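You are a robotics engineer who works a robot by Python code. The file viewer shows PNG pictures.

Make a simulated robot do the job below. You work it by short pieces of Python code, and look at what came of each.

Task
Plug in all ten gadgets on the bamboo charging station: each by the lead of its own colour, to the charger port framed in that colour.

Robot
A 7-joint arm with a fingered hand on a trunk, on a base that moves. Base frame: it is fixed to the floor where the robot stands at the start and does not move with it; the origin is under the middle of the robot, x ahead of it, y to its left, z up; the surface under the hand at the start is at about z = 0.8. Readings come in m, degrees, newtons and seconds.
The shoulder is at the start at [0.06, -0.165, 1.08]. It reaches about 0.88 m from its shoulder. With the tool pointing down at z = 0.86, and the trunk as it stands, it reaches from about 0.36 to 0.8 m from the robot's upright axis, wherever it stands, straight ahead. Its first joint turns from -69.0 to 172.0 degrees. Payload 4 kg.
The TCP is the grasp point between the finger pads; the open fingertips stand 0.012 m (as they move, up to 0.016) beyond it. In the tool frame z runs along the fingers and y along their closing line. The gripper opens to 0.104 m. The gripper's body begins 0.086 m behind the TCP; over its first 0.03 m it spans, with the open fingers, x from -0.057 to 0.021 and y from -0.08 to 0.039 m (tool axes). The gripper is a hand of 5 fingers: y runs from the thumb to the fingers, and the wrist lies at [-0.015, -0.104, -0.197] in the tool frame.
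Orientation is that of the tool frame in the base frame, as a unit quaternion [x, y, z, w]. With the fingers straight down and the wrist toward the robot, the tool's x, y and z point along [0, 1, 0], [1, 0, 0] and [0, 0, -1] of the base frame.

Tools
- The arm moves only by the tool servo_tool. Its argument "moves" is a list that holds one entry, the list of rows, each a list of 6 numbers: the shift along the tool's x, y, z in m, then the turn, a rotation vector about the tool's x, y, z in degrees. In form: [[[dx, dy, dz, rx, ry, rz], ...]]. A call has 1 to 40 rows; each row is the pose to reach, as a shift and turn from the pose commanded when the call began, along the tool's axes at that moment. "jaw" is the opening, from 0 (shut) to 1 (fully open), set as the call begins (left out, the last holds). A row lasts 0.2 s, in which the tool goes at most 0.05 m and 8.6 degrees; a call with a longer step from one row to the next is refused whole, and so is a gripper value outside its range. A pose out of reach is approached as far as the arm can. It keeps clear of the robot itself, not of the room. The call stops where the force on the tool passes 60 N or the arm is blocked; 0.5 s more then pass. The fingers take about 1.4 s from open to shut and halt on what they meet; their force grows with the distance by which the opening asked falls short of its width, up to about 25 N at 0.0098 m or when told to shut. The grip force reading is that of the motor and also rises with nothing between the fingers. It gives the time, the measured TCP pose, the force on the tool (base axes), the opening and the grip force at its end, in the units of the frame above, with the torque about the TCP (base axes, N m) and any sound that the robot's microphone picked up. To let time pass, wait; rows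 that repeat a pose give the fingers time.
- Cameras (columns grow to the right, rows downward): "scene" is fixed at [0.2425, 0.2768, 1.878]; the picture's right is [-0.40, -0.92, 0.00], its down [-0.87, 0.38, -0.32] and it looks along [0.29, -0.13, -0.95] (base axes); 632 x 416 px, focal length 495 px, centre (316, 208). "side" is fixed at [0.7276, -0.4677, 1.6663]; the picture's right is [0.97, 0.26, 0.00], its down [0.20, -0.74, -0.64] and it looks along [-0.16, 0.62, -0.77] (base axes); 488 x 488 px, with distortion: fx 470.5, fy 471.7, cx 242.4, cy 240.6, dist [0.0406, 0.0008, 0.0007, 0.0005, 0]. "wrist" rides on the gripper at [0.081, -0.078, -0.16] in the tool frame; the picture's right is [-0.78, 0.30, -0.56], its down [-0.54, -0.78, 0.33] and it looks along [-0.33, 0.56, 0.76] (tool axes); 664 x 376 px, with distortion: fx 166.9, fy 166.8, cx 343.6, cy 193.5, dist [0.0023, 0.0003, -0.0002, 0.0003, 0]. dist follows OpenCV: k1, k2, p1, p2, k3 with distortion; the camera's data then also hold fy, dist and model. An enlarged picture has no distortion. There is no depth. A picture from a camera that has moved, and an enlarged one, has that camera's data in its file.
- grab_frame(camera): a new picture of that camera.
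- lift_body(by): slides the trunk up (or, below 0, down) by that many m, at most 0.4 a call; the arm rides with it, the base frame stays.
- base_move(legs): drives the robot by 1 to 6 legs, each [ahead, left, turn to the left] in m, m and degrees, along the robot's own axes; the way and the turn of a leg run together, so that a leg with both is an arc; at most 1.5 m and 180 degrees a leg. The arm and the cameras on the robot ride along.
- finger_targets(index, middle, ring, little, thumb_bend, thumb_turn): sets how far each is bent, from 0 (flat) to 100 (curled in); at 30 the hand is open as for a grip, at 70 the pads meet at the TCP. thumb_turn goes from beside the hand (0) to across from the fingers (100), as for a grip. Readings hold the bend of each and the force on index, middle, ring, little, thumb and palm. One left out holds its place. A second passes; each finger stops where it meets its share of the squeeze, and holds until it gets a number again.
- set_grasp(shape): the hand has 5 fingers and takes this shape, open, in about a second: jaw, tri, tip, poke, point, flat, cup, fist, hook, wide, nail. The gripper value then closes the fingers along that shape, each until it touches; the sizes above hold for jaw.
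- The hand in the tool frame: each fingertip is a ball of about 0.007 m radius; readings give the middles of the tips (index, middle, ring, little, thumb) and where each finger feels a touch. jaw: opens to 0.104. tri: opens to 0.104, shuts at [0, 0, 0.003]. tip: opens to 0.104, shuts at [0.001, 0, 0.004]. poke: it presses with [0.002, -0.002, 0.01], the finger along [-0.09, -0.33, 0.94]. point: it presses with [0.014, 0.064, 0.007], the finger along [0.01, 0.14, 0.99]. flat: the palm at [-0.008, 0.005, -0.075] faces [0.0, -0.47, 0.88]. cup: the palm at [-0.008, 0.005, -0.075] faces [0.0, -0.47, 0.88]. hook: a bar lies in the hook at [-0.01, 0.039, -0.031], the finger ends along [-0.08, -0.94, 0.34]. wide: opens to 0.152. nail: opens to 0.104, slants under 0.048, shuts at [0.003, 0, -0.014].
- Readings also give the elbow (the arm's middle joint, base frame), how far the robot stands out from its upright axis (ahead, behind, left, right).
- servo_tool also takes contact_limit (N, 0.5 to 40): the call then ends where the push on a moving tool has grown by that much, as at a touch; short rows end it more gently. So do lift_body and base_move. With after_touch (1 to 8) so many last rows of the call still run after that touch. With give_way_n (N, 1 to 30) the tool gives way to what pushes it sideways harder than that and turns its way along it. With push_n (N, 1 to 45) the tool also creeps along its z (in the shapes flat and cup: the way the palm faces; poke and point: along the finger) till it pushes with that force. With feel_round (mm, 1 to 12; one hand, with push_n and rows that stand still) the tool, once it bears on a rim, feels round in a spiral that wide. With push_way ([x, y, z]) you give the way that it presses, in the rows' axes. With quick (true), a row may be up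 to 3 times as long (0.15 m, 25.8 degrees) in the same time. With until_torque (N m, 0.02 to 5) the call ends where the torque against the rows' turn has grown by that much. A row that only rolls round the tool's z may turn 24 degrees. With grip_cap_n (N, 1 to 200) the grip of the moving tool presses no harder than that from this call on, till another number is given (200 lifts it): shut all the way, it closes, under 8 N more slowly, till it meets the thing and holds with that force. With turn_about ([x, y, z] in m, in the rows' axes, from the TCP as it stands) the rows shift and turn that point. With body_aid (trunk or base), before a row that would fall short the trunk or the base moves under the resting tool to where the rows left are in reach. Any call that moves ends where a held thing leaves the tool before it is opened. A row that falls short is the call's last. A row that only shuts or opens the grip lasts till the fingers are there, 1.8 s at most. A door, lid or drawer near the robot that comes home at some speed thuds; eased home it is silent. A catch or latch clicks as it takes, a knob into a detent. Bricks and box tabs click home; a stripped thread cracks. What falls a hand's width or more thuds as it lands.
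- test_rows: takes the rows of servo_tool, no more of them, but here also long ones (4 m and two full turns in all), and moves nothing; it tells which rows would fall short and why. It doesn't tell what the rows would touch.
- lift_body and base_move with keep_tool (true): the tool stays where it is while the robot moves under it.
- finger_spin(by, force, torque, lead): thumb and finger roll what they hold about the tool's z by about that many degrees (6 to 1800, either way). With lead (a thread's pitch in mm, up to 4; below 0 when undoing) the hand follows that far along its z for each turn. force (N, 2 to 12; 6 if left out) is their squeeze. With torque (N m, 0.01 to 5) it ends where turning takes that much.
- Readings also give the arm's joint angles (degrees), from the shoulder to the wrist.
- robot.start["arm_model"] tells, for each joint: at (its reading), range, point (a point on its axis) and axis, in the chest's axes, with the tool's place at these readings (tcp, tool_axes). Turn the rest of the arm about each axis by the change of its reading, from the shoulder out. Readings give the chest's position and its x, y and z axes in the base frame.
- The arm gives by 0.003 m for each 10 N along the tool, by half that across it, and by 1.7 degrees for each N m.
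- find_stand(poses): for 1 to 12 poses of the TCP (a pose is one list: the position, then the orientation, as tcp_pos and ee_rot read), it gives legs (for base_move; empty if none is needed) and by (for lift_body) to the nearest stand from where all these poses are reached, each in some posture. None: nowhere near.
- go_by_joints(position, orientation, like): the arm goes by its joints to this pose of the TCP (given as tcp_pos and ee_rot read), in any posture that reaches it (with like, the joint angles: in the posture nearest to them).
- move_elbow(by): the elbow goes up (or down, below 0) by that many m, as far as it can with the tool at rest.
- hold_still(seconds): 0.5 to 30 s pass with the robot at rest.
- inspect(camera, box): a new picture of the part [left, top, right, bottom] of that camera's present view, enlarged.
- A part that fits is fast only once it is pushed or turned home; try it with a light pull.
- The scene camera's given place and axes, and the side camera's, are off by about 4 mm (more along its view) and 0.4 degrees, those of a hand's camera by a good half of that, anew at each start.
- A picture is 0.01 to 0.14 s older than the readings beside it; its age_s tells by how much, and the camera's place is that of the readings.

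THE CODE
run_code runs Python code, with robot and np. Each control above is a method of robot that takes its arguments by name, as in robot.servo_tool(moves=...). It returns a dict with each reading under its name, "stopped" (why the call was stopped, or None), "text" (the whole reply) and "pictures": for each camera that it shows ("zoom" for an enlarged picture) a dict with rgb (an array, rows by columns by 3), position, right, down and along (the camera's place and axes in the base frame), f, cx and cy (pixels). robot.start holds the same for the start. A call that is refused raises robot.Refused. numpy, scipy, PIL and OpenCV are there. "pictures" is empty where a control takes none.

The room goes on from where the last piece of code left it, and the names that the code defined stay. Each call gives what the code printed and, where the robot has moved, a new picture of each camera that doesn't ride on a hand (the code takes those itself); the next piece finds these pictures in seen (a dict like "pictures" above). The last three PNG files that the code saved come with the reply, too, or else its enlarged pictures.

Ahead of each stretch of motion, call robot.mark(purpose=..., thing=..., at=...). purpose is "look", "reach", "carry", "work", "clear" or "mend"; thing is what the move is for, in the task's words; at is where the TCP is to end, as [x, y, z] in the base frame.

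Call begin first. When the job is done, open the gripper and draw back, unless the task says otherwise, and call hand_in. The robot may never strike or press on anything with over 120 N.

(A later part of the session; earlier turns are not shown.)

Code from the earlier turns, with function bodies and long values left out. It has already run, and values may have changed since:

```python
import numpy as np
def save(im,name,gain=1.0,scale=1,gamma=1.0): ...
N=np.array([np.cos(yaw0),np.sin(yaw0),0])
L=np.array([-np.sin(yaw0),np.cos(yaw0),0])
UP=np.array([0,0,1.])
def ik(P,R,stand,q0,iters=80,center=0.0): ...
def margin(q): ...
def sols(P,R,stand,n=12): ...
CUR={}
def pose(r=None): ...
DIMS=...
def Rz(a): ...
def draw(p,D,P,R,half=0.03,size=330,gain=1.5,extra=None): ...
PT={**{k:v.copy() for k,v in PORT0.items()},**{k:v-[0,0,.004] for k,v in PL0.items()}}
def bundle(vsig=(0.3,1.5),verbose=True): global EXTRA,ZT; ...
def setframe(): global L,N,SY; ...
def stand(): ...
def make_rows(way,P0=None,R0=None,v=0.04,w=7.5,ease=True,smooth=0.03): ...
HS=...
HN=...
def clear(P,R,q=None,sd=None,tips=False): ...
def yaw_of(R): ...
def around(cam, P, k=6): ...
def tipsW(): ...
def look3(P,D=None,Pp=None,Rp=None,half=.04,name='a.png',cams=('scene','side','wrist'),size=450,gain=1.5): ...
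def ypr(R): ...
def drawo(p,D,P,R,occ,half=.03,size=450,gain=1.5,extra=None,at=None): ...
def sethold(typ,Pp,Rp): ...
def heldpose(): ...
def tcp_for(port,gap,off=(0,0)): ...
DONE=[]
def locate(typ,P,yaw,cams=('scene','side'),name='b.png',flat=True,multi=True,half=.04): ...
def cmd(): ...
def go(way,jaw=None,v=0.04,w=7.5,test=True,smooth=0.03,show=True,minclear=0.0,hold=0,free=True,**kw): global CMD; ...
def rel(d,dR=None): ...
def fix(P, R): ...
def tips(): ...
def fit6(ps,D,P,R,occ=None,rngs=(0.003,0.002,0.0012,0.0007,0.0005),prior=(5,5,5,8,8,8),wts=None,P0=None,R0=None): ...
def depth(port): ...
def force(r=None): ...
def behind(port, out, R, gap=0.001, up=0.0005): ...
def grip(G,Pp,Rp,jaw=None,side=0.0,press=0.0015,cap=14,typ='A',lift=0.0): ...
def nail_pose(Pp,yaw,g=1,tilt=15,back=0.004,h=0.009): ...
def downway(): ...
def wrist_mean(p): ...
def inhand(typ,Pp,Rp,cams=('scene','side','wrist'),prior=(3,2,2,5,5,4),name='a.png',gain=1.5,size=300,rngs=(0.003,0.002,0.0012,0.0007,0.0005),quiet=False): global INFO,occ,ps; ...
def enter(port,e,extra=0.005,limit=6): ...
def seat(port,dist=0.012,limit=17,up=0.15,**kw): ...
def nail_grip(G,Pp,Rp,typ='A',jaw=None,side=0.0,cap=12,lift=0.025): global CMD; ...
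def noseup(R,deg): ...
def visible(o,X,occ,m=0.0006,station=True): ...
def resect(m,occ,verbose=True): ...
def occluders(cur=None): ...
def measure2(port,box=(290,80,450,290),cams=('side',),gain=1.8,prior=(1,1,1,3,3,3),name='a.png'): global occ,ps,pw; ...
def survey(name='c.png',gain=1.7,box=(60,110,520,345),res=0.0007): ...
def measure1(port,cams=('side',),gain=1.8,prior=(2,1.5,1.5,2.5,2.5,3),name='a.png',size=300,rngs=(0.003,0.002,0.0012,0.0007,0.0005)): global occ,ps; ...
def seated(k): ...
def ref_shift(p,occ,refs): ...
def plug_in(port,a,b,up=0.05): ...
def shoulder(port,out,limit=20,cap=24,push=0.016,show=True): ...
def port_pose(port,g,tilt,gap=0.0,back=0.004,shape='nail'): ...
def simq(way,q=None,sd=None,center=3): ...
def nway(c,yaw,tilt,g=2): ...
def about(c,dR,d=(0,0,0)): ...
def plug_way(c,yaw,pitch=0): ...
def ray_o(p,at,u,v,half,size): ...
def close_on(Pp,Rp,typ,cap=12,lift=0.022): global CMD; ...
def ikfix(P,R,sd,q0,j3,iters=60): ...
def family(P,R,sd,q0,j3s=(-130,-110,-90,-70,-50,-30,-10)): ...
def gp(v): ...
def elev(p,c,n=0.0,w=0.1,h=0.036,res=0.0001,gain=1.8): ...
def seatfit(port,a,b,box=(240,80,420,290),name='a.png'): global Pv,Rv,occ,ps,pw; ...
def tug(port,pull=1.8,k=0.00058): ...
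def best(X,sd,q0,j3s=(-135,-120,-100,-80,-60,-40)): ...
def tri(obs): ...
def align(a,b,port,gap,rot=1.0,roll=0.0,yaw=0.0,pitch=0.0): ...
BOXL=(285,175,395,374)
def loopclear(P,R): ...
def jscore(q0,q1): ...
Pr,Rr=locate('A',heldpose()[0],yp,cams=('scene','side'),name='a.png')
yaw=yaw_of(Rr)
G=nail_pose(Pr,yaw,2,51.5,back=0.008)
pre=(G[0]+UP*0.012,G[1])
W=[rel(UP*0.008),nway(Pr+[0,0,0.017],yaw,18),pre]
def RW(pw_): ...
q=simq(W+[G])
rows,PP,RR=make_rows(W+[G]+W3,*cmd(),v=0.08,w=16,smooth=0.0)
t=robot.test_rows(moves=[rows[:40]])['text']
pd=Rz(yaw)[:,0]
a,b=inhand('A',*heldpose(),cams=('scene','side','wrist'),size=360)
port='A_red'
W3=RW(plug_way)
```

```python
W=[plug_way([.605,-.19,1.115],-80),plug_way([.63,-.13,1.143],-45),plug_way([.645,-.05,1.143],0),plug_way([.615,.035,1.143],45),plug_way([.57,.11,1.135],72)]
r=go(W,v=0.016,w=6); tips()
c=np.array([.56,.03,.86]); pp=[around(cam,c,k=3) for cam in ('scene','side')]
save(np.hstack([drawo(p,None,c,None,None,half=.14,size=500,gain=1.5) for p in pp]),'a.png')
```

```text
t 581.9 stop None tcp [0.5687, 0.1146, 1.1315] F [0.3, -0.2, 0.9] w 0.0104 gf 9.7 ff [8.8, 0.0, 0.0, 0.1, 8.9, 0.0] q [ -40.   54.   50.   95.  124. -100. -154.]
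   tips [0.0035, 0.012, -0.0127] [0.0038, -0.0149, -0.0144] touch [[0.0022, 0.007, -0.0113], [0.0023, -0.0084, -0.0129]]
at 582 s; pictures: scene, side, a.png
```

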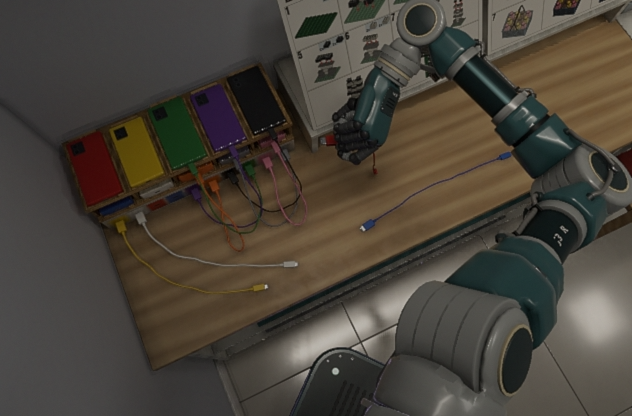

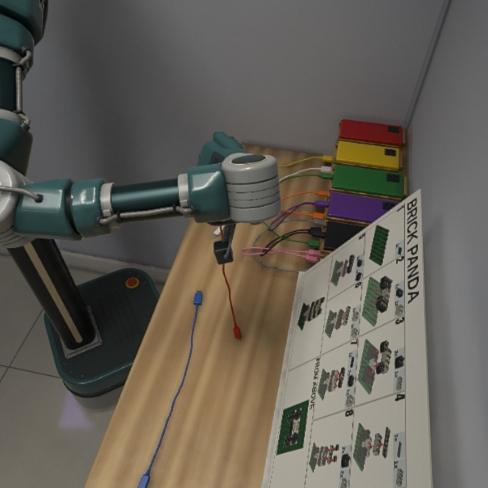

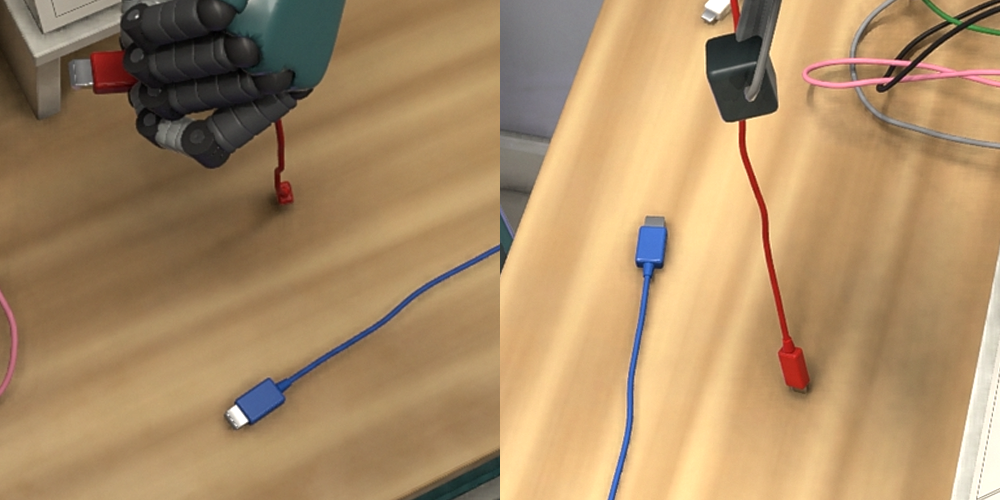

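```python
import inspect as _ins
print(DONE)
survey()
```

```text
['A_grey', 'A_pink', 'A_black', 'A_purple', 'A_green', 'C_grey', 'C_pink', 'C_black', 'C_purple', 'A_orange', 'C_orange', 'C_green', 'A_yellow', 'A_white']
at 582 s; pictures: c.png
```

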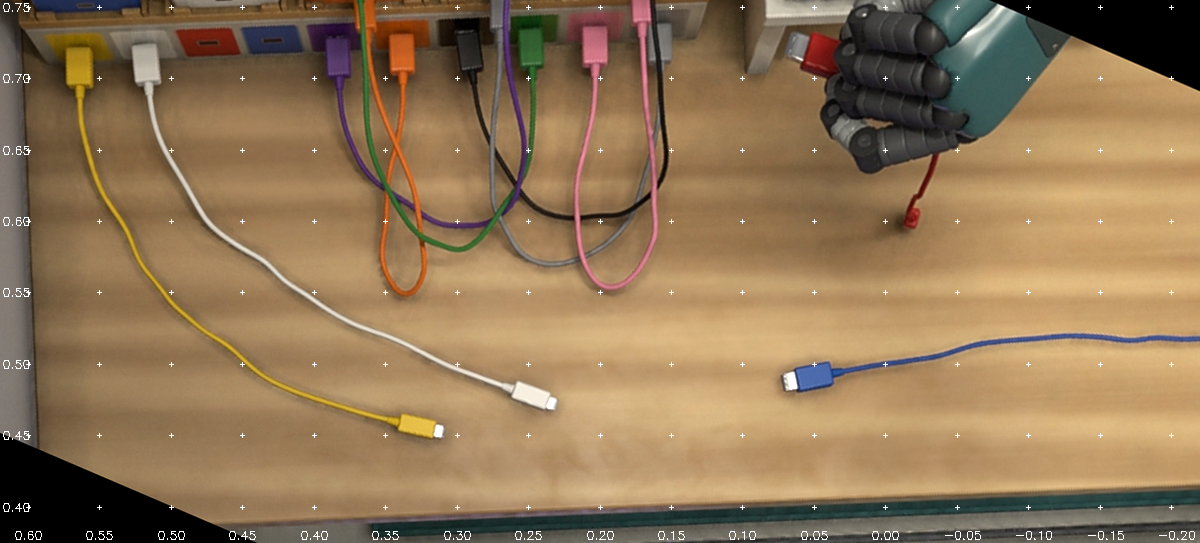

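```python
r=robot.grab_frame(camera='side')
from PIL import Image
im=r['pictures']['side']['rgb']
Image.fromarray(im).resize((976,976),Image.LANCZOS).save('b.png')
print(pose()[0],ypr(heldpose()[1]),heldpose()[0])
way=[plug_way((.555,.15,1.12),80),plug_way((.51,.28,1.09),86),plug_way((.505,.41,1.08),82)]
go(way,v=0.02,test='only')
```

```text
[0.5687 0.1146 1.1315] [72.1  0.5 -0.1] [0.568  0.1093 1.1348]
(0.13513113061718823, 'poster', 'wrist') 18 every row is in reach

at 582 s; pictures: scene, side, b.png
```

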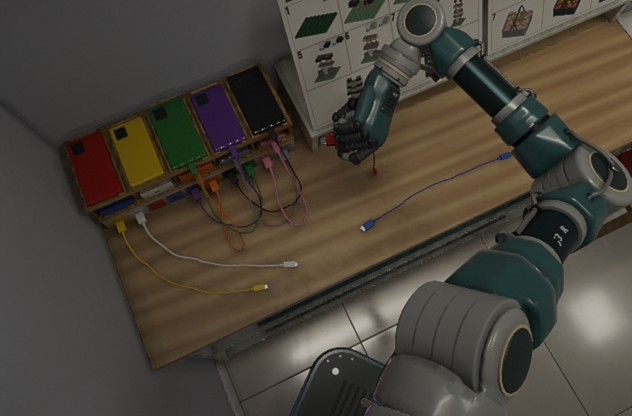

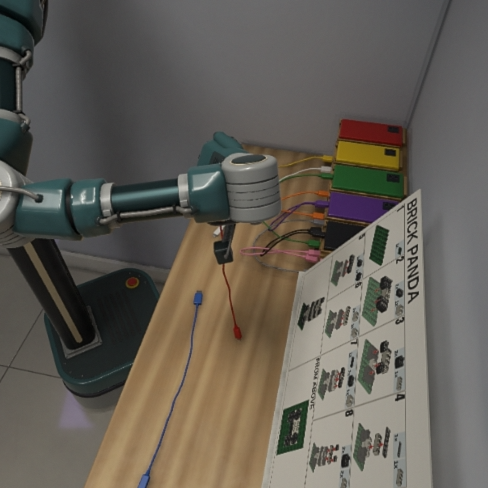

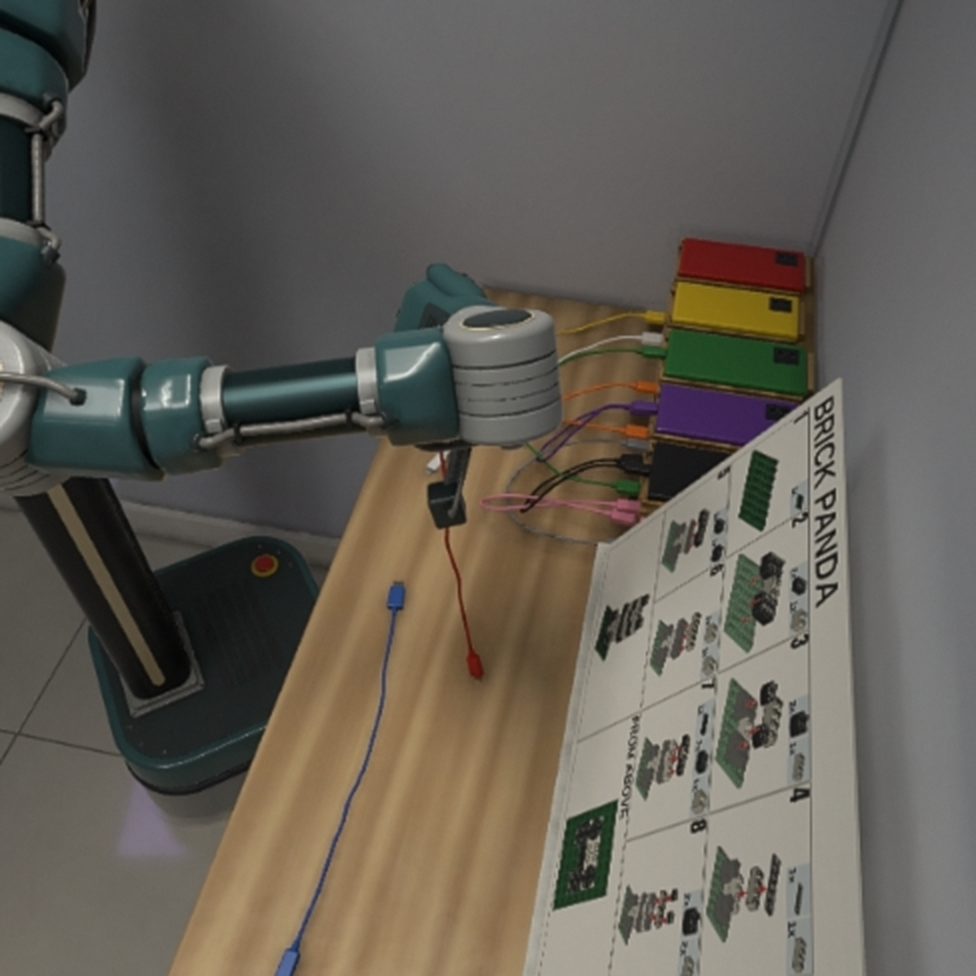

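```python
def tract(pts,C,Lfun=lambda z:np.interp(z,[0.85,1.0,1.08,1.135],[0.35,0.29,0.21,0.125])):
    pts=np.array(pts,float); C=np.array(C,float); out=[]
    for a_,b_ in zip(pts[:-1],pts[1:]):
        for t in np.linspace(0,1,30):
            p=a_+(b_-a_)*t; d=p[:2]-C; n=np.linalg.norm(d); l=Lfun(p[2])
            if n>l: C=C+d/n*(n-l)
            out.append((*p,*C))
    return np.array(out)
for pts in ([(.568,.109,1.135),(.555,.15,1.12),(.51,.28,1.09),(.505,.41,1.08)],
            [(.568,.109,1.135),(.535,.15,1.125),(.485,.26,1.10),(.485,.40,1.08)]):
    o=tract(pts,(0.59,-0.01)); print(np.round(o[::8],3)); print(np.round(o[-1],3))
```

```text
[[ 0.568  0.109  1.135  0.59  -0.01 ]
 [ 0.564  0.12   1.131  0.59  -0.009]
 [ 0.561  0.132  1.127  0.589 -0.003]
 [ 0.557  0.143  1.123  0.588  0.002]
 [ 0.552  0.159  1.118  0.585  0.011]
 [ 0.539  0.195  1.11   0.58   0.036]
 [ 0.527  0.231  1.101  0.573  0.06 ]
 [ 0.515  0.267  1.093  0.566  0.084]
 [ 0.509  0.298  1.089  0.56   0.108]
 [ 0.508  0.334  1.086  0.553  0.138]
 [ 0.507  0.37   1.083  0.546  0.168]
 [ 0.505  0.406  1.08   0.541  0.199]]
[0.505 0.41  1.08  0.54  0.203]
[[ 0.568  0.109  1.135  0.59  -0.01 ]
 [ 0.559  0.12   1.132  0.589 -0.005]
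 [ 0.55   0.132  1.129  0.587  0.003]
 [ 0.541  0.143  1.127  0.584  0.012]
 [ 0.532  0.158  1.123  0.58   0.023]
 [ 0.518  0.188  1.116  0.572  0.044]
 [ 0.504  0.218  1.109  0.564  0.065]
 [ 0.49   0.249  1.103  0.556  0.086]
 [ 0.485  0.279  1.097  0.548  0.107]
 [ 0.485  0.318  1.092  0.539  0.134]
 [ 0.485  0.357  1.086  0.532  0.162]
 [ 0.485  0.395  1.081  0.526  0.19 ]]
[0.485 0.4   1.08  0.525 0.194]
at 582 s; pictures: none, as the robot has not moved
```

```python
pts=[(.568,.109,1.135),(.52,.145,1.125),(.46,.23,1.10),(.455,.32,1.09),(.485,.40,1.08)]
o=tract(pts,(0.59,-0.01)); print(np.round(o[::8],3)); print(np.round(o[-1],3))
way=[plug_way(pts[1],82),plug_way(pts[2],92),plug_way(pts[3],90),plug_way(pts[4],80)]
go(way,v=0.02,test='only')
q=simq(way+[plug_way((.52,.44,1.0),55),plug_way((.57,.462,.92),28),plug_way((.635,.466,.855),6),tcp_for('A_red',0.018)])
```

```text
[[ 0.568  0.109  1.135  0.59  -0.01 ]
 [ 0.555  0.119  1.132  0.589 -0.006]
 [ 0.542  0.129  1.129  0.586  0.003]
 [ 0.528  0.139  1.127  0.582  0.012]
 [ 0.516  0.151  1.123  0.578  0.022]
 [ 0.499  0.174  1.116  0.57   0.038]
 [ 0.483  0.198  1.109  0.562  0.053]
 [ 0.466  0.221  1.103  0.553  0.069]
 [ 0.459  0.242  1.099  0.545  0.083]
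 [ 0.458  0.267  1.096  0.537  0.099]
 [ 0.457  0.292  1.093  0.529  0.117]
 [ 0.455  0.317  1.09   0.522  0.135]
 [ 0.461  0.337  1.088  0.518  0.147]
 [ 0.469  0.359  1.085  0.514  0.162]
 [ 0.478  0.381  1.082  0.511  0.177]]
[0.485 0.4   1.08  0.509 0.191]
(0.15015901998172398, 'poster', 'wrist') 19 every row is in reach

   5 [0.46 0.28 1.09] [ -20.   48.   19.  114.  113.  -94. -145.] 0.0
   11 [0.51 0.43 1.02] [  -3.   35.   -4.  107.   86.  -64. -126.] 0.0
   17 [0.6  0.47 0.89] [  -2.   14.   -5.   88.   47.  -31. -103.] 0.0
   21 [0.68 0.47 0.83] [ 10.   8.  -3.  63.  38. -15. -97.] 0.0
  worst (0.031, 'table', 'thb1', 21)
at 582 s; pictures: scene, side
```

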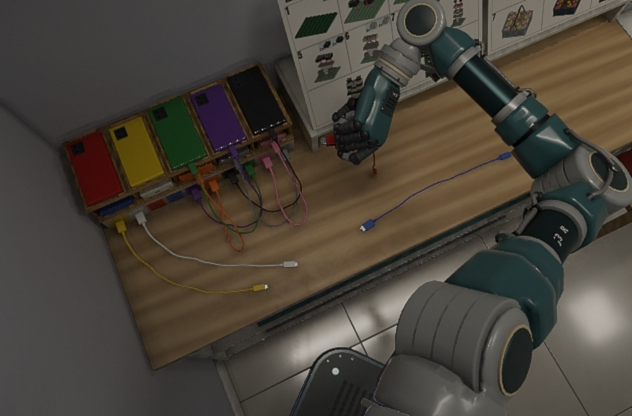

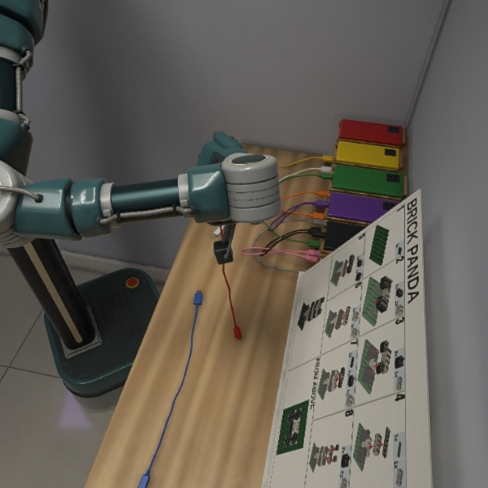

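```python
robot.mark(purpose='carry',thing='red lead, charger plug',at=[float(v) for v in tcp_for('A_red',0.018)[0]])
r=go(way,v=0.022); tips()
m=survey()
```

```text
t 585.9 stop None tcp [0.4841, 0.4059, 1.0747] F [-0.1, -0.2, -0.5] w 0.0105 gf 10.1 ff [10.4, 0.0, 0.0, 0.1, 10.4, 0.0] q [   2.   51.  -10.  111.  106.  -70. -133.]
   tips [0.0035, 0.012, -0.0127] [0.0014, -0.0151, -0.0144] touch [[0.001, 0.0065, -0.0103], [0.0007, -0.0097, -0.0122]]
at 586 s; pictures: scene, side, c.png
```

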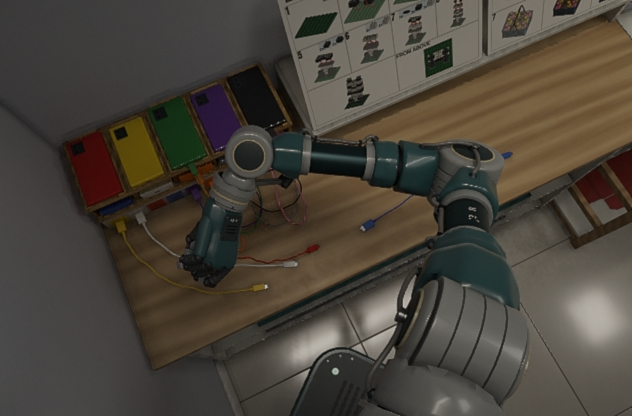

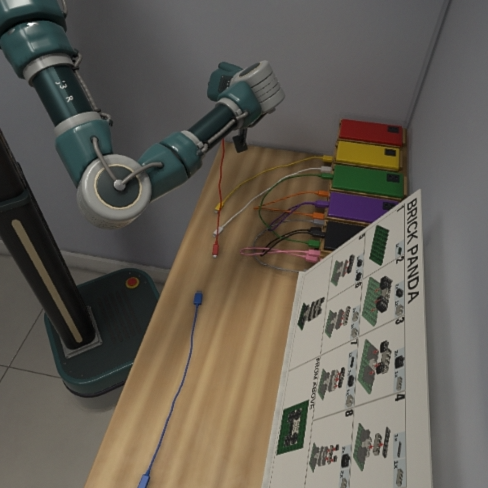

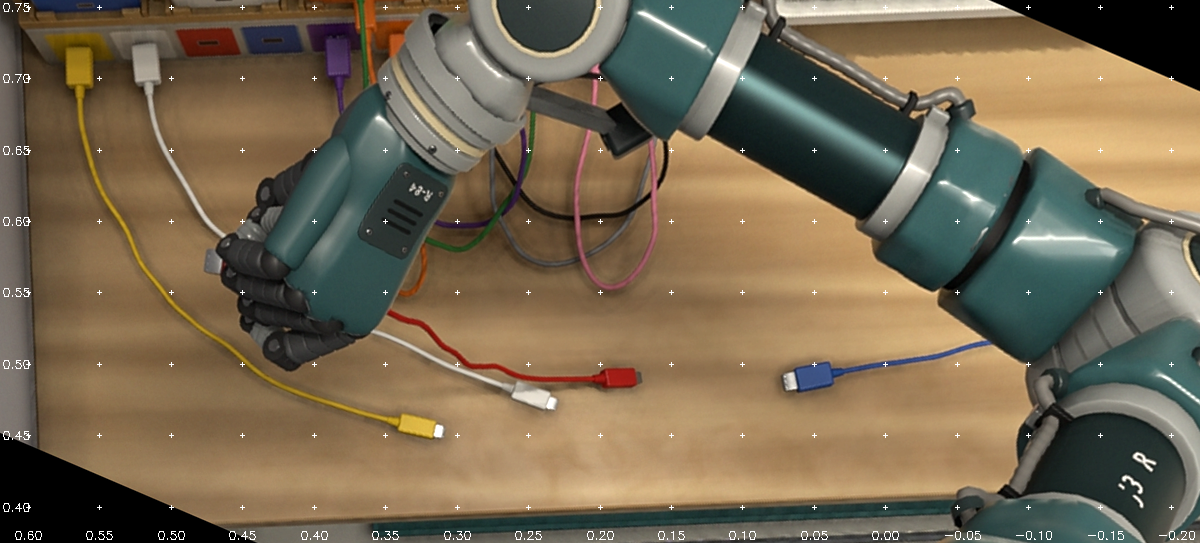

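```python
port='A_red'
way=[plug_way((.525,.435,1.0),55),plug_way((.58,.46,.92),28),plug_way((.635,.466,.855),6),tcp_for('A_red',0.018)]
r=go(way,v=0.024); tips()
a,b=measure2(port,box=BOXL)
m=survey()
```

```text
t 590.2 stop None tcp [0.678, 0.4686, 0.8257] F [-0.5, -0.8, -0.1] w 0.0104 gf 10.1 ff [11.3, 0.1, 0.1, 0.0, 11.3, 0.0] q [ 10.  10.  -6.  64.  34. -14. -89.]
   tips [0.0035, 0.012, -0.0127] [0.0014, -0.0151, -0.0144] touch [[0.002, 0.0084, -0.0116], [0.0009, -0.0089, -0.0111]]
resect [-0.18  0.3  -0.6   0.43  1.45 -0.27] edges 136 good 0.9 ports 1
read [-18.82  -0.14  -0.07] pred [-19.03   0.62   0.53] fit [-16.84   1.33   0.31] [4.  2.4 0.3] [0.76 0.71] [51, 126]
at 590 s; pictures: scene, side, a.png, c.png
```

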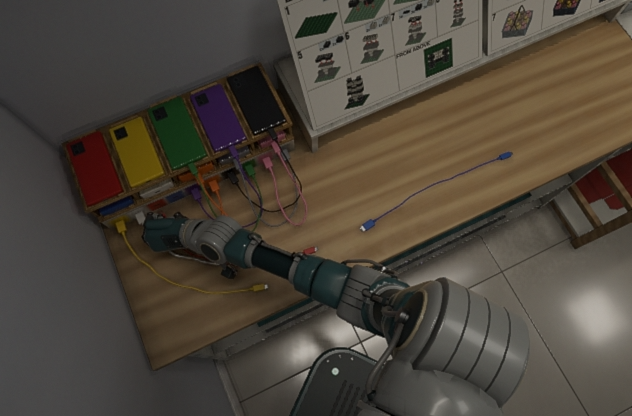

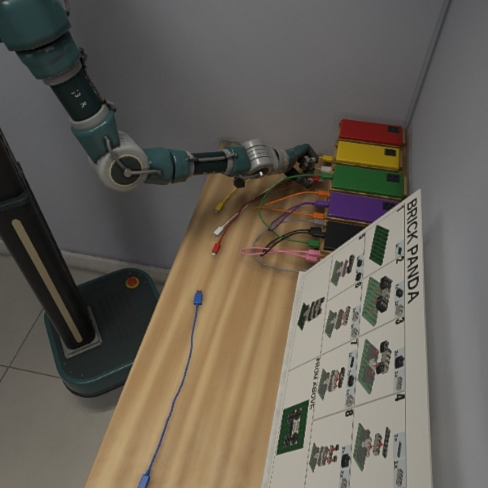

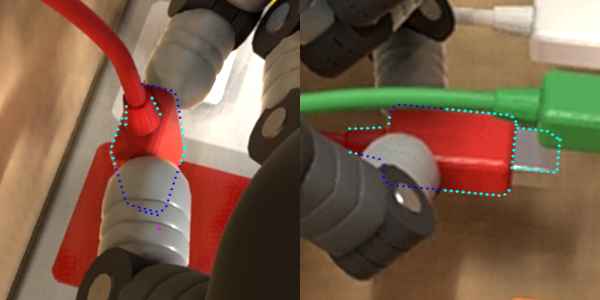

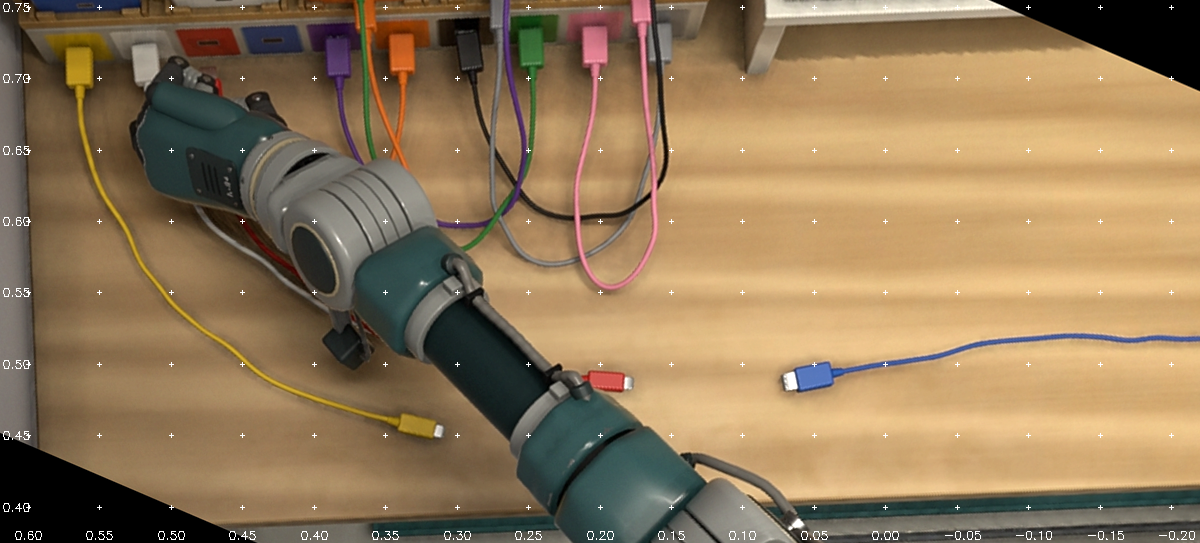

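```python
robot.mark(purpose='work',thing='red lead, charger plug into the red port',at=[float(v) for v in tcp_for('A_red',-0.012)[0]])
r=go([align(a,b,port,0.004,rot=0.8,roll=3.5,yaw=2,pitch=-0.5)],v=0.006,test=False,minclear=-0.004,hold=1); tips()
a,b=measure2(port,box=BOXL)
```

```text
t 591.7 stop None tcp [0.6914, 0.4685, 0.8261] F [-0.1, 0.5, -0.2] w 0.0104 gf 10.1 ff [11.4, 0.1, 0.0, 0.1, 11.4, 0.0] q [ 12.  16. -12.  62.  44. -12. -88.]
   tips [0.0035, 0.012, -0.0127] [0.0014, -0.0151, -0.0144] touch [[0.0016, 0.0078, -0.0117], [0.0012, -0.009, -0.0106]]
resect [-1.03  0.87  0.81 -0.25  0.79  0.33] edges 133 good 0.9 ports 1
read [-3.14 -0.05 -0.64] pred [-3.29  0.17  0.52] fit [-3.13  0.02  0.92] [3.6 1.8 2.6] [0.76 0.61] [51, 133]
at 592 s; pictures: scene, side, a.png
```

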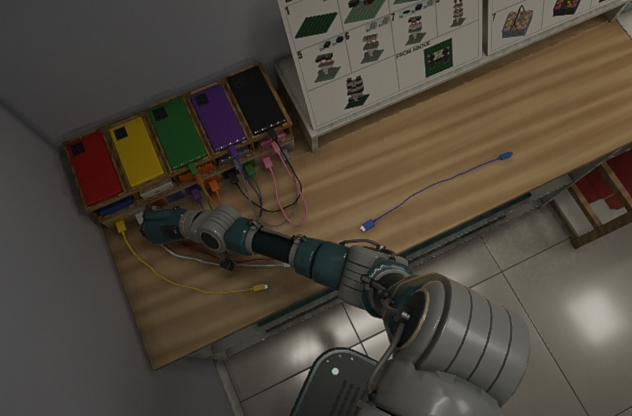

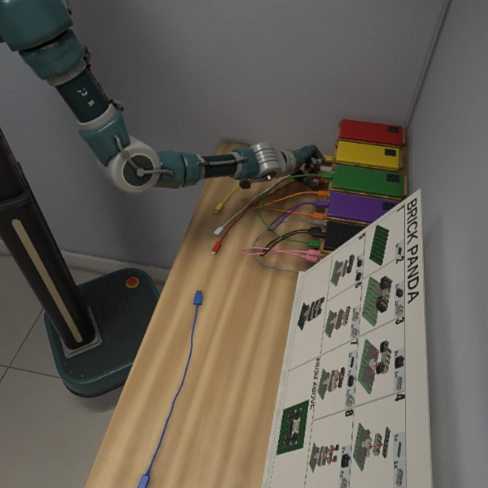

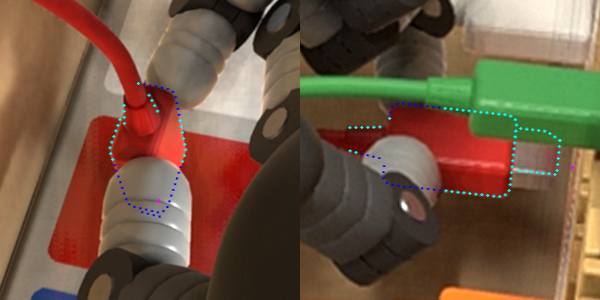

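```python
d=enter(port,[-3.1,0.05,0.7],extra=0.0055,limit=6); tips()
```

```text
t 593.4 stop None tcp [0.6969, 0.4688, 0.826] F [-4.1, -0.5, -0.1] w 0.0101 gf 21.5 ff [20.2, 0.0, 0.1, 0.1, 20.1, 0.1] q [ 14.  17. -14.  60.  46. -11. -88.]
   depth [ 2.53 -0.11 -0.35] F [-4.1 -0.3 -0.1]
   tips [0.0035, 0.012, -0.0127] [0.0026, -0.015, -0.0153] touch [[0.0007, 0.0078, -0.0112], [0.0011, -0.0089, -0.0097]]
at 593 s; pictures: scene, side
```

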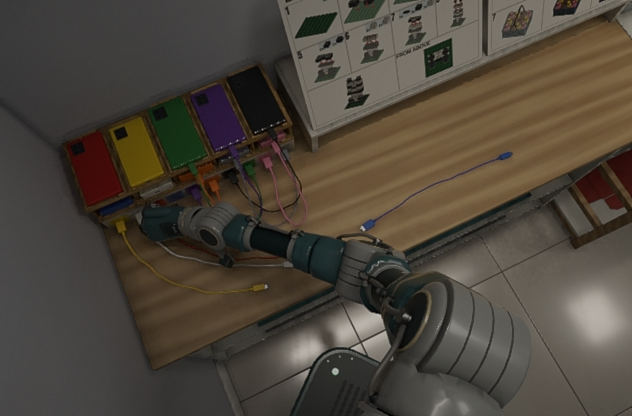

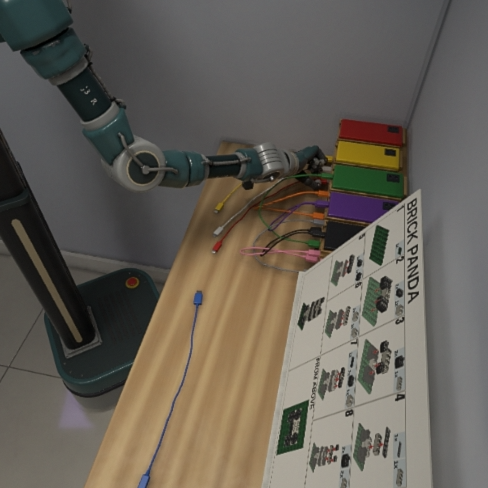

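```python
a,b=seatfit(port,*heldpose(),box=BOXL)
```

```text
resect [ 0.13  0.33 -0.34  0.35  1.41 -0.84] edges 128 good 0.88 ports 0
[2.89 0.18 0.08] [4.8 1.3 1.6] [0.9  0.52] [50, 108]
[[ -8.3  12.9   3.5]
 [ -9.7 -14.1   5.2]]
at 593 s; pictures: a.png
```

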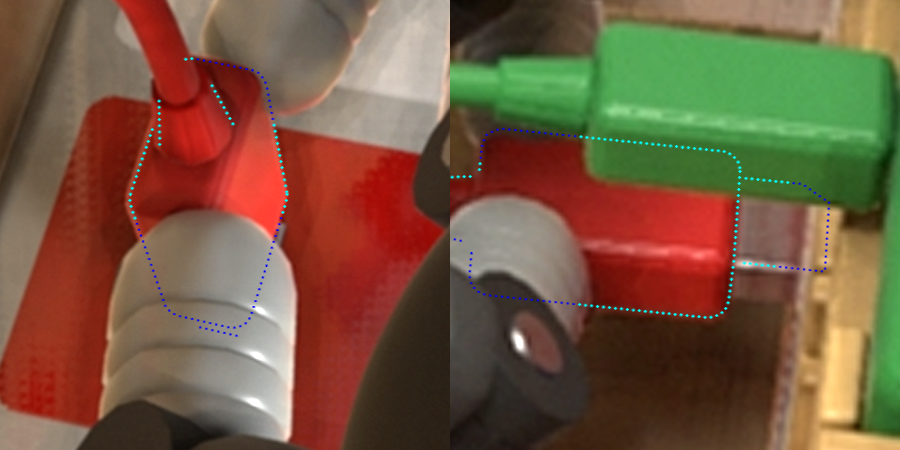

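```python
ok=seat(port,dist=0.012,limit=15,jaw=0,grip_cap_n=200,up=0.05); print(ok)
```

```text
t 595.6 stop None tcp [0.706, 0.4687, 0.8252] F [-11.8, -2.0, 2.8] w 0.0105 gf 25.3 ff [26.8, 0.0, 0.0, 0.1, 27.7, 0.0] q [ 16.  19. -18.  57.  50. -10. -89.]
  HEARD snap
   depth [11.63 -0.54 -1.2 ] F [-11.9  -1.5   2.8]
   tips [0.0035, 0.012, -0.0127] [0.0033, -0.0144, -0.0162] touch [[0.0022, 0.0078, -0.0112], [0.0014, -0.0094, -0.0104]]
True
at 596 s; pictures: scene, side
```

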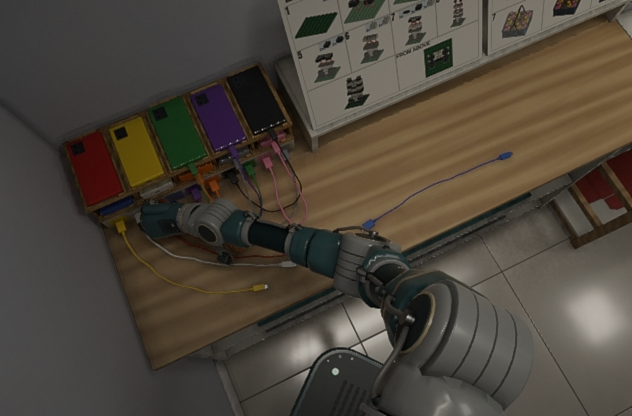

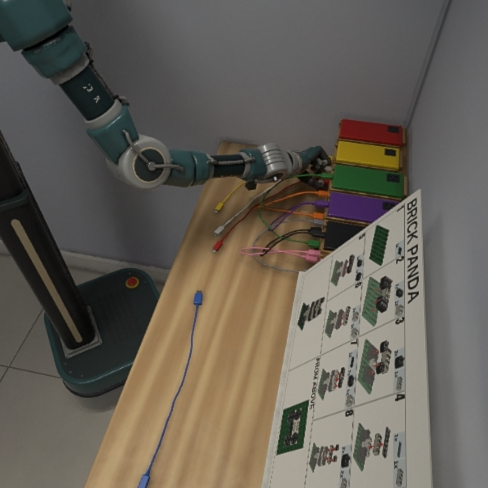

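```python
print(tug(port)); tips()
Pb,Rb=locate('A',(0.491,0.05,ZT),100)
```

```text
t 596.9 stop None tcp [0.7047, 0.4693, 0.826] F [-0.6, 1.5, -0.1] w 0.0097 gf 25.0 ff [23.6, 0.0, 0.1, 0.0, 21.9, 0.1] q [ 15.  18. -16.  58.  48. -10. -88.]
   pull [-0.5  1.5 -0.1] [-1.3  0.7  0.8]
t 597.4 stop None tcp [0.7035, 0.469, 0.8262] F [2.5, 2.5, -1.0] w 0.0092 gf 24.8 ff [22.9, 0.0, 0.0, 0.0, 21.1, 0.0] q [ 15.  18. -15.  59.  47. -11. -88.]
   pull [ 2.6  2.4 -1. ] [-2.5  0.4  1. ]
None
   tips [0.0035, 0.012, -0.0127] [0.0018, -0.0131, -0.0153] touch [[0.0017, 0.0086, -0.0107], [0.0014, -0.0092, -0.0119]]
plug [0.4907 0.051  0.8048] [101.1  -0.5   0.7] [0.98 0.72] [94, 180]
at 597 s; pictures: scene, side, b.png
```

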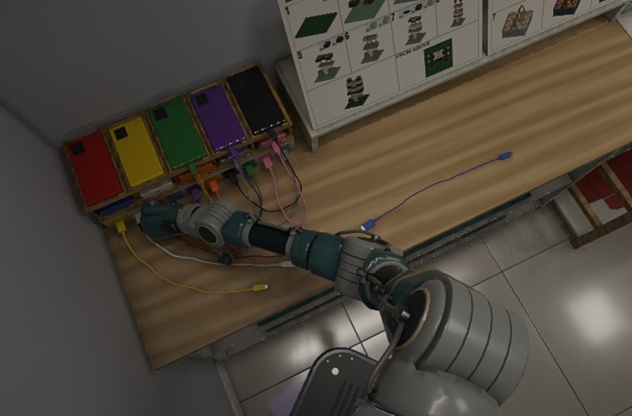

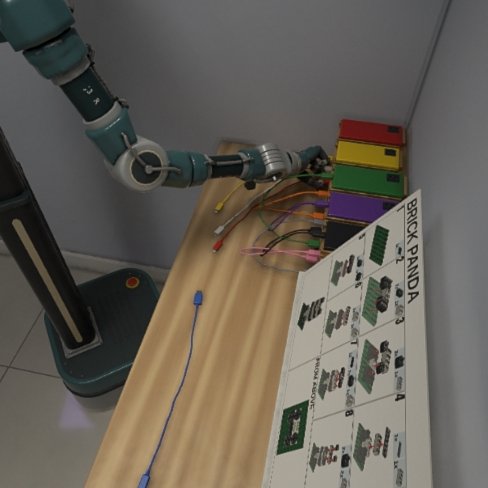

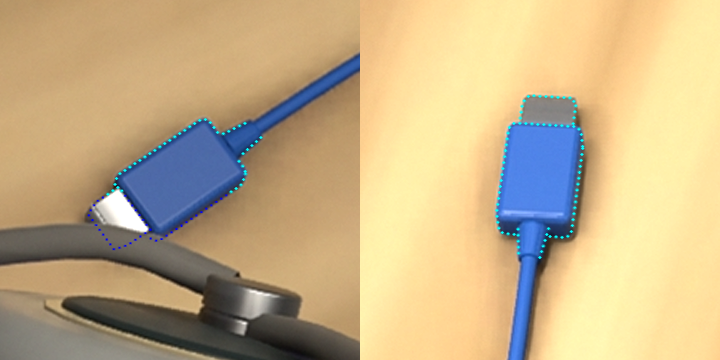

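```python
print(np.array(CUR['fingertips']))
P,R=pose(); T=np.array(CUR['fingertips'])@R.T+P
c=PT['A_red']-N*DIMS['A']['a']
print(DIMS)
print(np.round((T-c)@Rz(SY)*1e3,1))
print(CUR['text'])
p=around('side',c); 
save(np.hstack([draw(around(cn,c),None,c,None,half=.06,size=600,extra=T,gain=2) for cn in ('side','wrist')]),'a.png')
```

```text
[[ 0.0035  0.012  -0.0127]
 [-0.0076 -0.0012 -0.0587]
 [-0.0253 -0.0037 -0.0665]
 [-0.0376 -0.0062 -0.0706]
 [ 0.0018 -0.0131 -0.0153]]
{'A': {'a': 0.0127, 'b': 0.0082, 'c': 0.0045, 'r': 0.0018, 'sl': 0.009, 'sb': 0.006, 'sc': 0.00225, 'ch': 0.0011, 'cl': 0.0028}, 'C': {'a': 0.0126, 'b': 0.0062, 'c': 0.0045, 'r': 0.0017, 'sl': 0.0069, 'sb': 0.0042, 'sc': 0.0013, 'ch': 0.0007, 'cl': 0.002}}
[[ -9.4  11.4   3.3]
 [-36.6  -4.9  40.8]
 [-30.9  -8.1  59.2]
 [-25.9 -11.1  71.1]
 [ -9.3 -13.8   4.9]]
time: 597.4
tcp_pos: [0.7035, 0.469, 0.8262]
ee_rot: [-0.025, 0.907, 0.041, 0.417]
ft_force: [2.5, 2.5, -1.0]
torque: [0.03, 0.03, 0.01]
width: 0.0092
grasp_force: 24.8
shape: nail
bend: [74.0, 100.0, 100.0, 100.0, 50.0, 100.0]
finger forces: [22.9, 0.0, 0.0, 0.0, 21.1, 0.0]
fingertips: [[0.0035, 0.012, -0.0127], [-0.0076, -0.0012, -0.0587], [-0.0253, -0.0037, -0.0665], [-0.0376, -0.0062, -0.0706], [0.0018, -0.0131, -0.0153]]
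touch: [[0.0017, 0.0086, -0.0107], -, -, -, [0.0014, -0.0092, -0.0119]]
joint angles: [14.7, 17.7, -15.3, 59.0, 47.0, -10.8, -88.0]
elbow: [0.3574, 0.1397, 1.0868]
joints allow a turn about the tool's z of: [100.0, -130.0]
trunk travel left (down, up): [-0.89, 0.02]
robot x, y, heading: [0.0622, 0.2254, 41.6]
stands out: [0.656, 0.24, 0.24, 0.332]
chest position: [0.0652, 0.2305, 1.3953]
chest axes: [[0.7465, 0.6653, -0.0028], [-0.6653, 0.7465, 0.0025], [0.0038, 0.0001, 1.0]]
at 597 s; pictures: a.png
```

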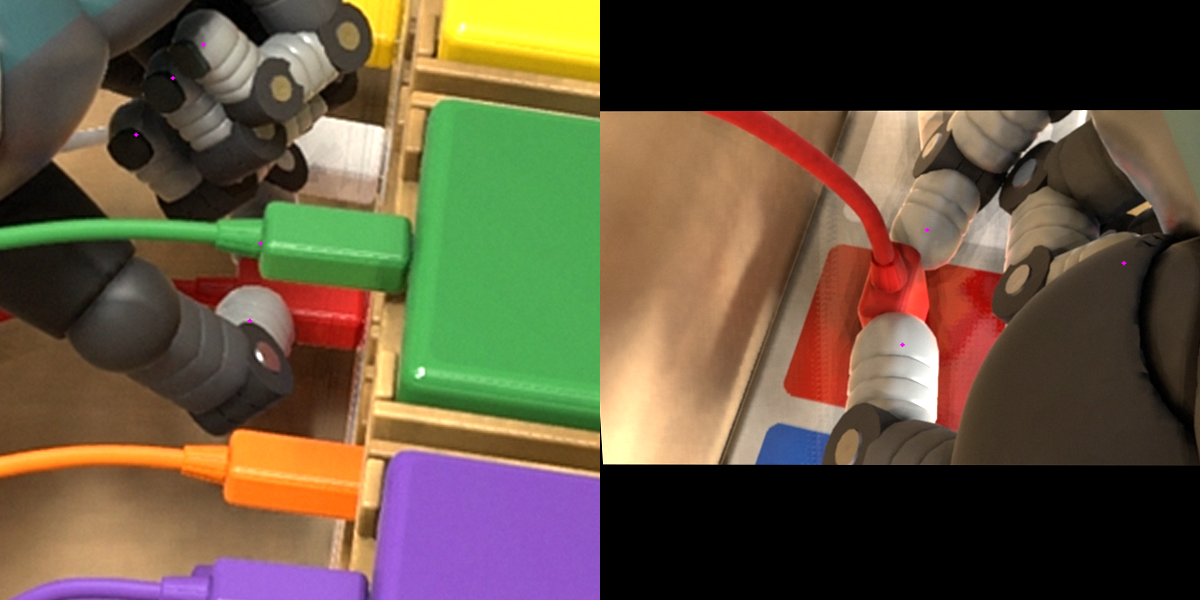

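```python
Pt,Rt=pose(); Pt=Pt+(PT['A_blue']-PT['A_red'])
C=HS[:,:3]@Rt.T+Pt
o=PT['A_blue']
for n,c_,r_ in zip(HN,C,HS[:,3]): print(n,np.round((c_-o)@Rz(SY)*1e3),round(r_*1e3))
for k in PT: print(k,np.round((PT[k]-o)@Rz(SY)*1e3))
```

```text
lit1 [-15.   9.  60.] 8
lit2 [-22.  -7.  56.] 8
ring1 [-18.  21.  43.] 9
ring2 [-20.  -2.  40.] 9
mid [-26.  18.  26.] 9
ipip [-40.  31.  19.] 9
iknk [-74.  23.  40.] 13
lknk [-34.  20.  79.] 12
palm1 [-86.  -6.  62.] 24
palm2 [-63.  -7.  88.] 24
palm3 [-82. -37.  78.] 36
thb1 [-28. -29.  12.] 10
thb2 [-57. -39.  30.] 16
flange [-104.  -69.   96.] 45
wrist [-145. -117.  131.] 68
cam [-194.  -96.   37.] 24
A_yellow [ -0. 132.   0.]
A_white [-0. 88. -0.]
A_red [-0. 44. -0.]
A_blue [0. 0. 0.]
A_purple [  0. -44.   0.]
A_orange [  0. -88.  -0.]
A_black [  -0. -132.   -0.]
A_green [  -0. -176.    0.]
A_pink [  -0. -220.   -0.]
A_grey [  -0. -264.   -0.]
C_white [ 4. 24. 53.]
C_orange [  4. -66.  57.]
C_grey [   4. -156.   51.]
C_pink [   4. -246.   52.]
C_green [  4. -66. 113.]
C_purple [   4. -156.  113.]
C_black [   4. -246.  113.]
C_blue [  4. 114.  52.]
C_red [  4. 114. 113.]
C_yellow [  4.  24. 113.]
redC [-49.  27. -24.]
greyC [-103.   52.  -24.]
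blackA [-141.  -92.  -24.]
greenC [-216.  -94.  -24.]
purpleA [-261. -168.  -24.]
pinkA [-171. -217.  -24.]
blueA [-227. -324.  -24.]
greyA [-115. -316.  -24.]
redA [ -70. -340.  -24.]
orangeA [-118. -388.  -24.]
whiteA [ -66. -429.  -24.]
blackC [-144. -460.  -24.]
purpleC [-253. -536.  -24.]
greenA [-286. -448.  -24.]
pinkC [-193. -584.  -24.]
at 597 s; pictures: none, as the robot has not moved
```

```python
G=nail_pose(Pb,yaw_of(Rb),2,51.5,0.0078)
P,R=cmd()
wayB=[(P-N*0.03+UP*0.008-L*0.001,R),(P-N*0.085+UP*0.06+L*0.0,Rz(5)@R),nway((.56,.40,1.0),35,51.5,2),nway((.51,.22,0.995),80,51.5,2),nway((.492,.075,0.93),99,51.5,2),(G[0]+UP*0.045,G[1]),(G[0]+UP*0.014,G[1])]
q=simq(wayB)
print(clear(*G,q,stand())[:3])
```

```text
   5 [0.58 0.42 0.97] [ -8.  38. -12. 106.  57. -31. -89.] 0.0
   11 [0.52 0.26 0.99] [ -27.   52.   11.   99.  115.  -71. -158.] 0.0
   17 [0.49 0.07 0.89] [ -20.   42.   22.   65.   90. -114. -172.] 0.167
   20 [0.49 0.06 0.82] [ -10.   44.    6.   44.   89. -108. -172.] 0.258
  worst (0.019, 'ledge', 'wrist', 20)
[(0.00679036268008105, 'table', 'thb1'), (0.013987999224992248, 'ledge', 'wrist'), (0.028141828434965127, 'poster', 'wrist')]
at 597 s; pictures: none, as the robot has not moved
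```

```python
Gu=(G[0]+UP*0.06,G[1])
S=sols(G[0],G[1],stand(),n=40)
for s in S: print(np.round(s),round(margin(s)),clear(*G,s,stand())[1])
for row in family(G[0],G[1],stand(),[-30,50,60,70,110,-110,-150],j3s=(20,30,40,50,60,70,80,90,100,110)): print(row)
```

```text
[ 13.  55. -73.  30. -33.  92. -51.] 23 (0.013987999224992248, 'ledge', 'wrist')
[   1.   48.  -23.   30.  108. -100.  136.] 15 (0.013987999224992248, 'ledge', 'wrist')
[  34.   51. -142.   29. -160.  -90.  116.] 4 (0.013987999224992248, 'ledge', 'wrist')
(20, [1, 38, 20, 30, 65, -112, -225], -53)
(30, [2, 35, 30, 30, 53, -114, -227], -55)
(40, [4, 33, 40, 30, 41, -117, -229], -57)
(50, [7, 31, 50, 30, 29, -118, -232], -60)
(60, [9, 29, 60, 30, 16, -120, -235], -63)
(70, [12, 28, 70, 30, 3, -120, -238], -66)
(80, [16, 27, 80, 30, -10, -120, -242], -70)
(90, [19, 27, 90, 30, -24, -119, -245], -73)
(100, [22, 27, 100, 30, -37, -117, -249], -77)
(110, [25, 28, 110, 30, -49, -115, -251], -79)
at 597 s; pictures: none, as the robot has not moved
```

```python
try:
    t=go(wayB,v=0.04,test='only',minclear=-0.01)
except Exception as e: print(e)
qG=S[0]
print('family'); 
for row in family(G[0],G[1],stand(),qG,j3s=(-130,-110,-90,-70,-50,-30,-10,10)): print(row)
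# retreat pose and hover pose
Rr=Rz(5)@R; Pr=P-N*0.085+UP*0.06
qr,e=ik(Pr,Rr,stand(),np.array(CUR['joint angles']),center=3); print(np.round(qr),e)
for h in (0.05,0.08,0.11):
    for j3 in (-90,-70,-50,-30):
        qh,e=ikfix(G[0]+UP*h,G[1],stand(),qG,j3); print(h,j3,np.round(qh),round(margin(qh)),jscore(qr,qh))
```

```text
(0.018613421019686632, 'ledge', 'wrist') 21 every row is in reach

family
(-130, [31, 53, -130, 30, 9, 90, -62], 17)
(-110, [25, 55, -110, 30, -6, 90, -58], 25)
(-90, [19, 56, -90, 30, -21, 90, -54], 25)
(-70, [12, 55, -70, 30, -35, 92, -50], 23)
(-50, [7, 53, -50, 30, -50, 95, -47], 20)
(-30, [2, 50, -30, 30, -66, 99, -45], 16)
(-10, [0, 45, -10, 30, -84, 104, -43], 11)
(10, [0, 40, 10, 30, -104, 109, -44], 6)
[ -1.  15.  -8.  88.  28. -25. -76.] 2.158965742747496e-08
0.05 -90 [ 21.  69. -90.  51. -22.  84. -49.] 31 (np.float64(-0.043), (np.float64(0.053), np.float64(0.029)), np.float64(0.5))
0.05 -70 [ 10.  68. -70.  51. -31.  86. -45.] 29 (np.float64(-0.039), (np.float64(0.04), np.float64(0.024)), np.float64(0.48))
0.05 -50 [ -1.  65. -50.  51. -42.  89. -41.] 26 (np.float64(-0.035), (np.float64(0.059), np.float64(0.018)), np.float64(0.49))
0.05 -30 [ -9.  61. -30.  51. -54.  93. -37.] 22 (np.float64(-0.034), (np.float64(0.088), np.float64(0.011)), np.float64(0.5))
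0.08 -90 [ 23.  75. -90.  59. -22.  82. -47.] 33 (np.float64(-0.024), (np.float64(0.038), np.float64(0.028)), np.float64(0.51))
0.08 -70 [  9.  74. -70.  59. -29.  84. -43.] 31 (np.float64(-0.024), (np.float64(0.04), np.float64(0.025)), np.float64(0.48))
0.08 -50 [ -4.  72. -50.  59. -38.  86. -39.] 29 (np.float64(-0.024), (np.float64(0.063), np.float64(0.02)), np.float64(0.48))
0.08 -30 [-14.  67. -30.  59. -48.  90. -35.] 25 (np.float64(-0.024), (np.float64(0.089), np.float64(0.014)), np.float64(0.5))
0.11 -90 [ 24.  80. -90.  66. -23.  81. -45.] 34 (np.float64(-0.024), (np.float64(0.052), np.float64(0.004)), np.float64(0.53))
0.11 -70 [  9.  79. -70.  66. -28.  82. -42.] 33 (np.float64(-0.024), (np.float64(0.05), np.float64(0.002)), np.float64(0.49))
0.11 -50 [ -6.  78. -50.  66. -34.  84. -39.] 31 (np.float64(-0.024), (np.float64(0.068), np.float64(0.0)), np.float64(0.49))
0.11 -30 [-19.  74. -30.  66. -41.  87. -35.] 28 (np.float64(-0.024), (np.float64(0.091), np.float64(0.0)), np.float64(0.49))
at 597 s; pictures: scene, side
```

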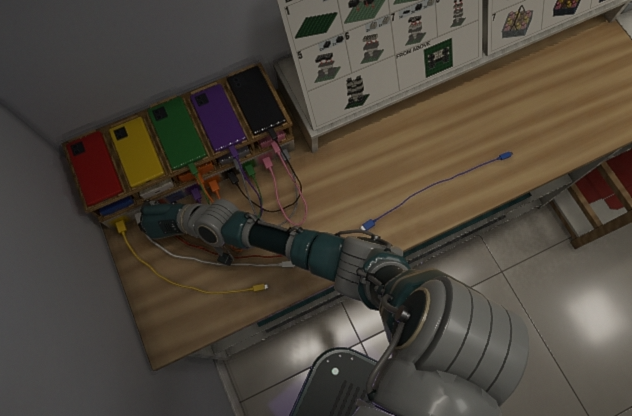

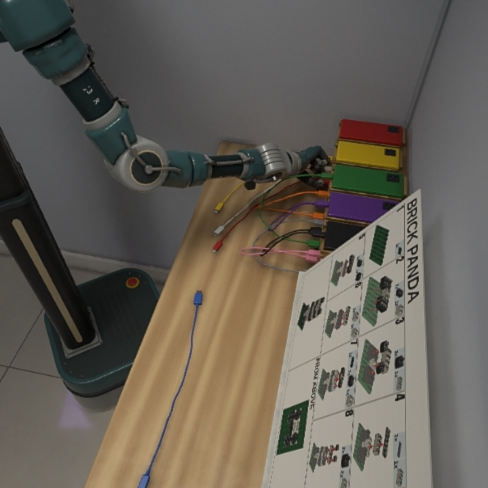

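```python
P,R=cmd()
robot.mark(purpose='clear',thing='red lead, charger plug',at=[float(v) for v in wayB[1][0]])
r=go([(P+L*0.0003+N*0.0012,R)],jaw=0.185,hold=2,test=False,minclear=-0.015,free=False); tips()
robot.mark(purpose='reach',thing='blue lead, charger plug',at=[float(v) for v in G[0]])
r=go(wayB[:-1],v=0.035,minclear=-0.004)
print(CUR['elbow'],CUR['chest position'])
m=survey()
```

```text
t 599.1 stop None tcp [0.7039, 0.4685, 0.8259] F [0.3, -2.3, 0.3] w 0.0182 gf 0.0 ff [2.2, 0.0, 0.1, 0.0, 0.0, 0.1] q [ 15.  18. -16.  59.  47. -11. -88.]
   tips [0.0025, 0.016, -0.0127] [0.0012, -0.0182, -0.0152] touch [[0.0058, 0.0379, -0.0145], None]
t 605.5 stop None tcp [0.4891, 0.0556, 0.8479] F [0.2, 0.5, 0.9] w 0.0192 gf 0.1 ff [0.0, 0.0, 0.0, 0.1, 0.0, 0.0] q [ 15.  69. -80.  52. -27.  84. -47.]
[0.4518, -0.0572, 1.2596] [0.0648, 0.2273, 1.3955]
at 606 s; pictures: scene, side, c.png
```

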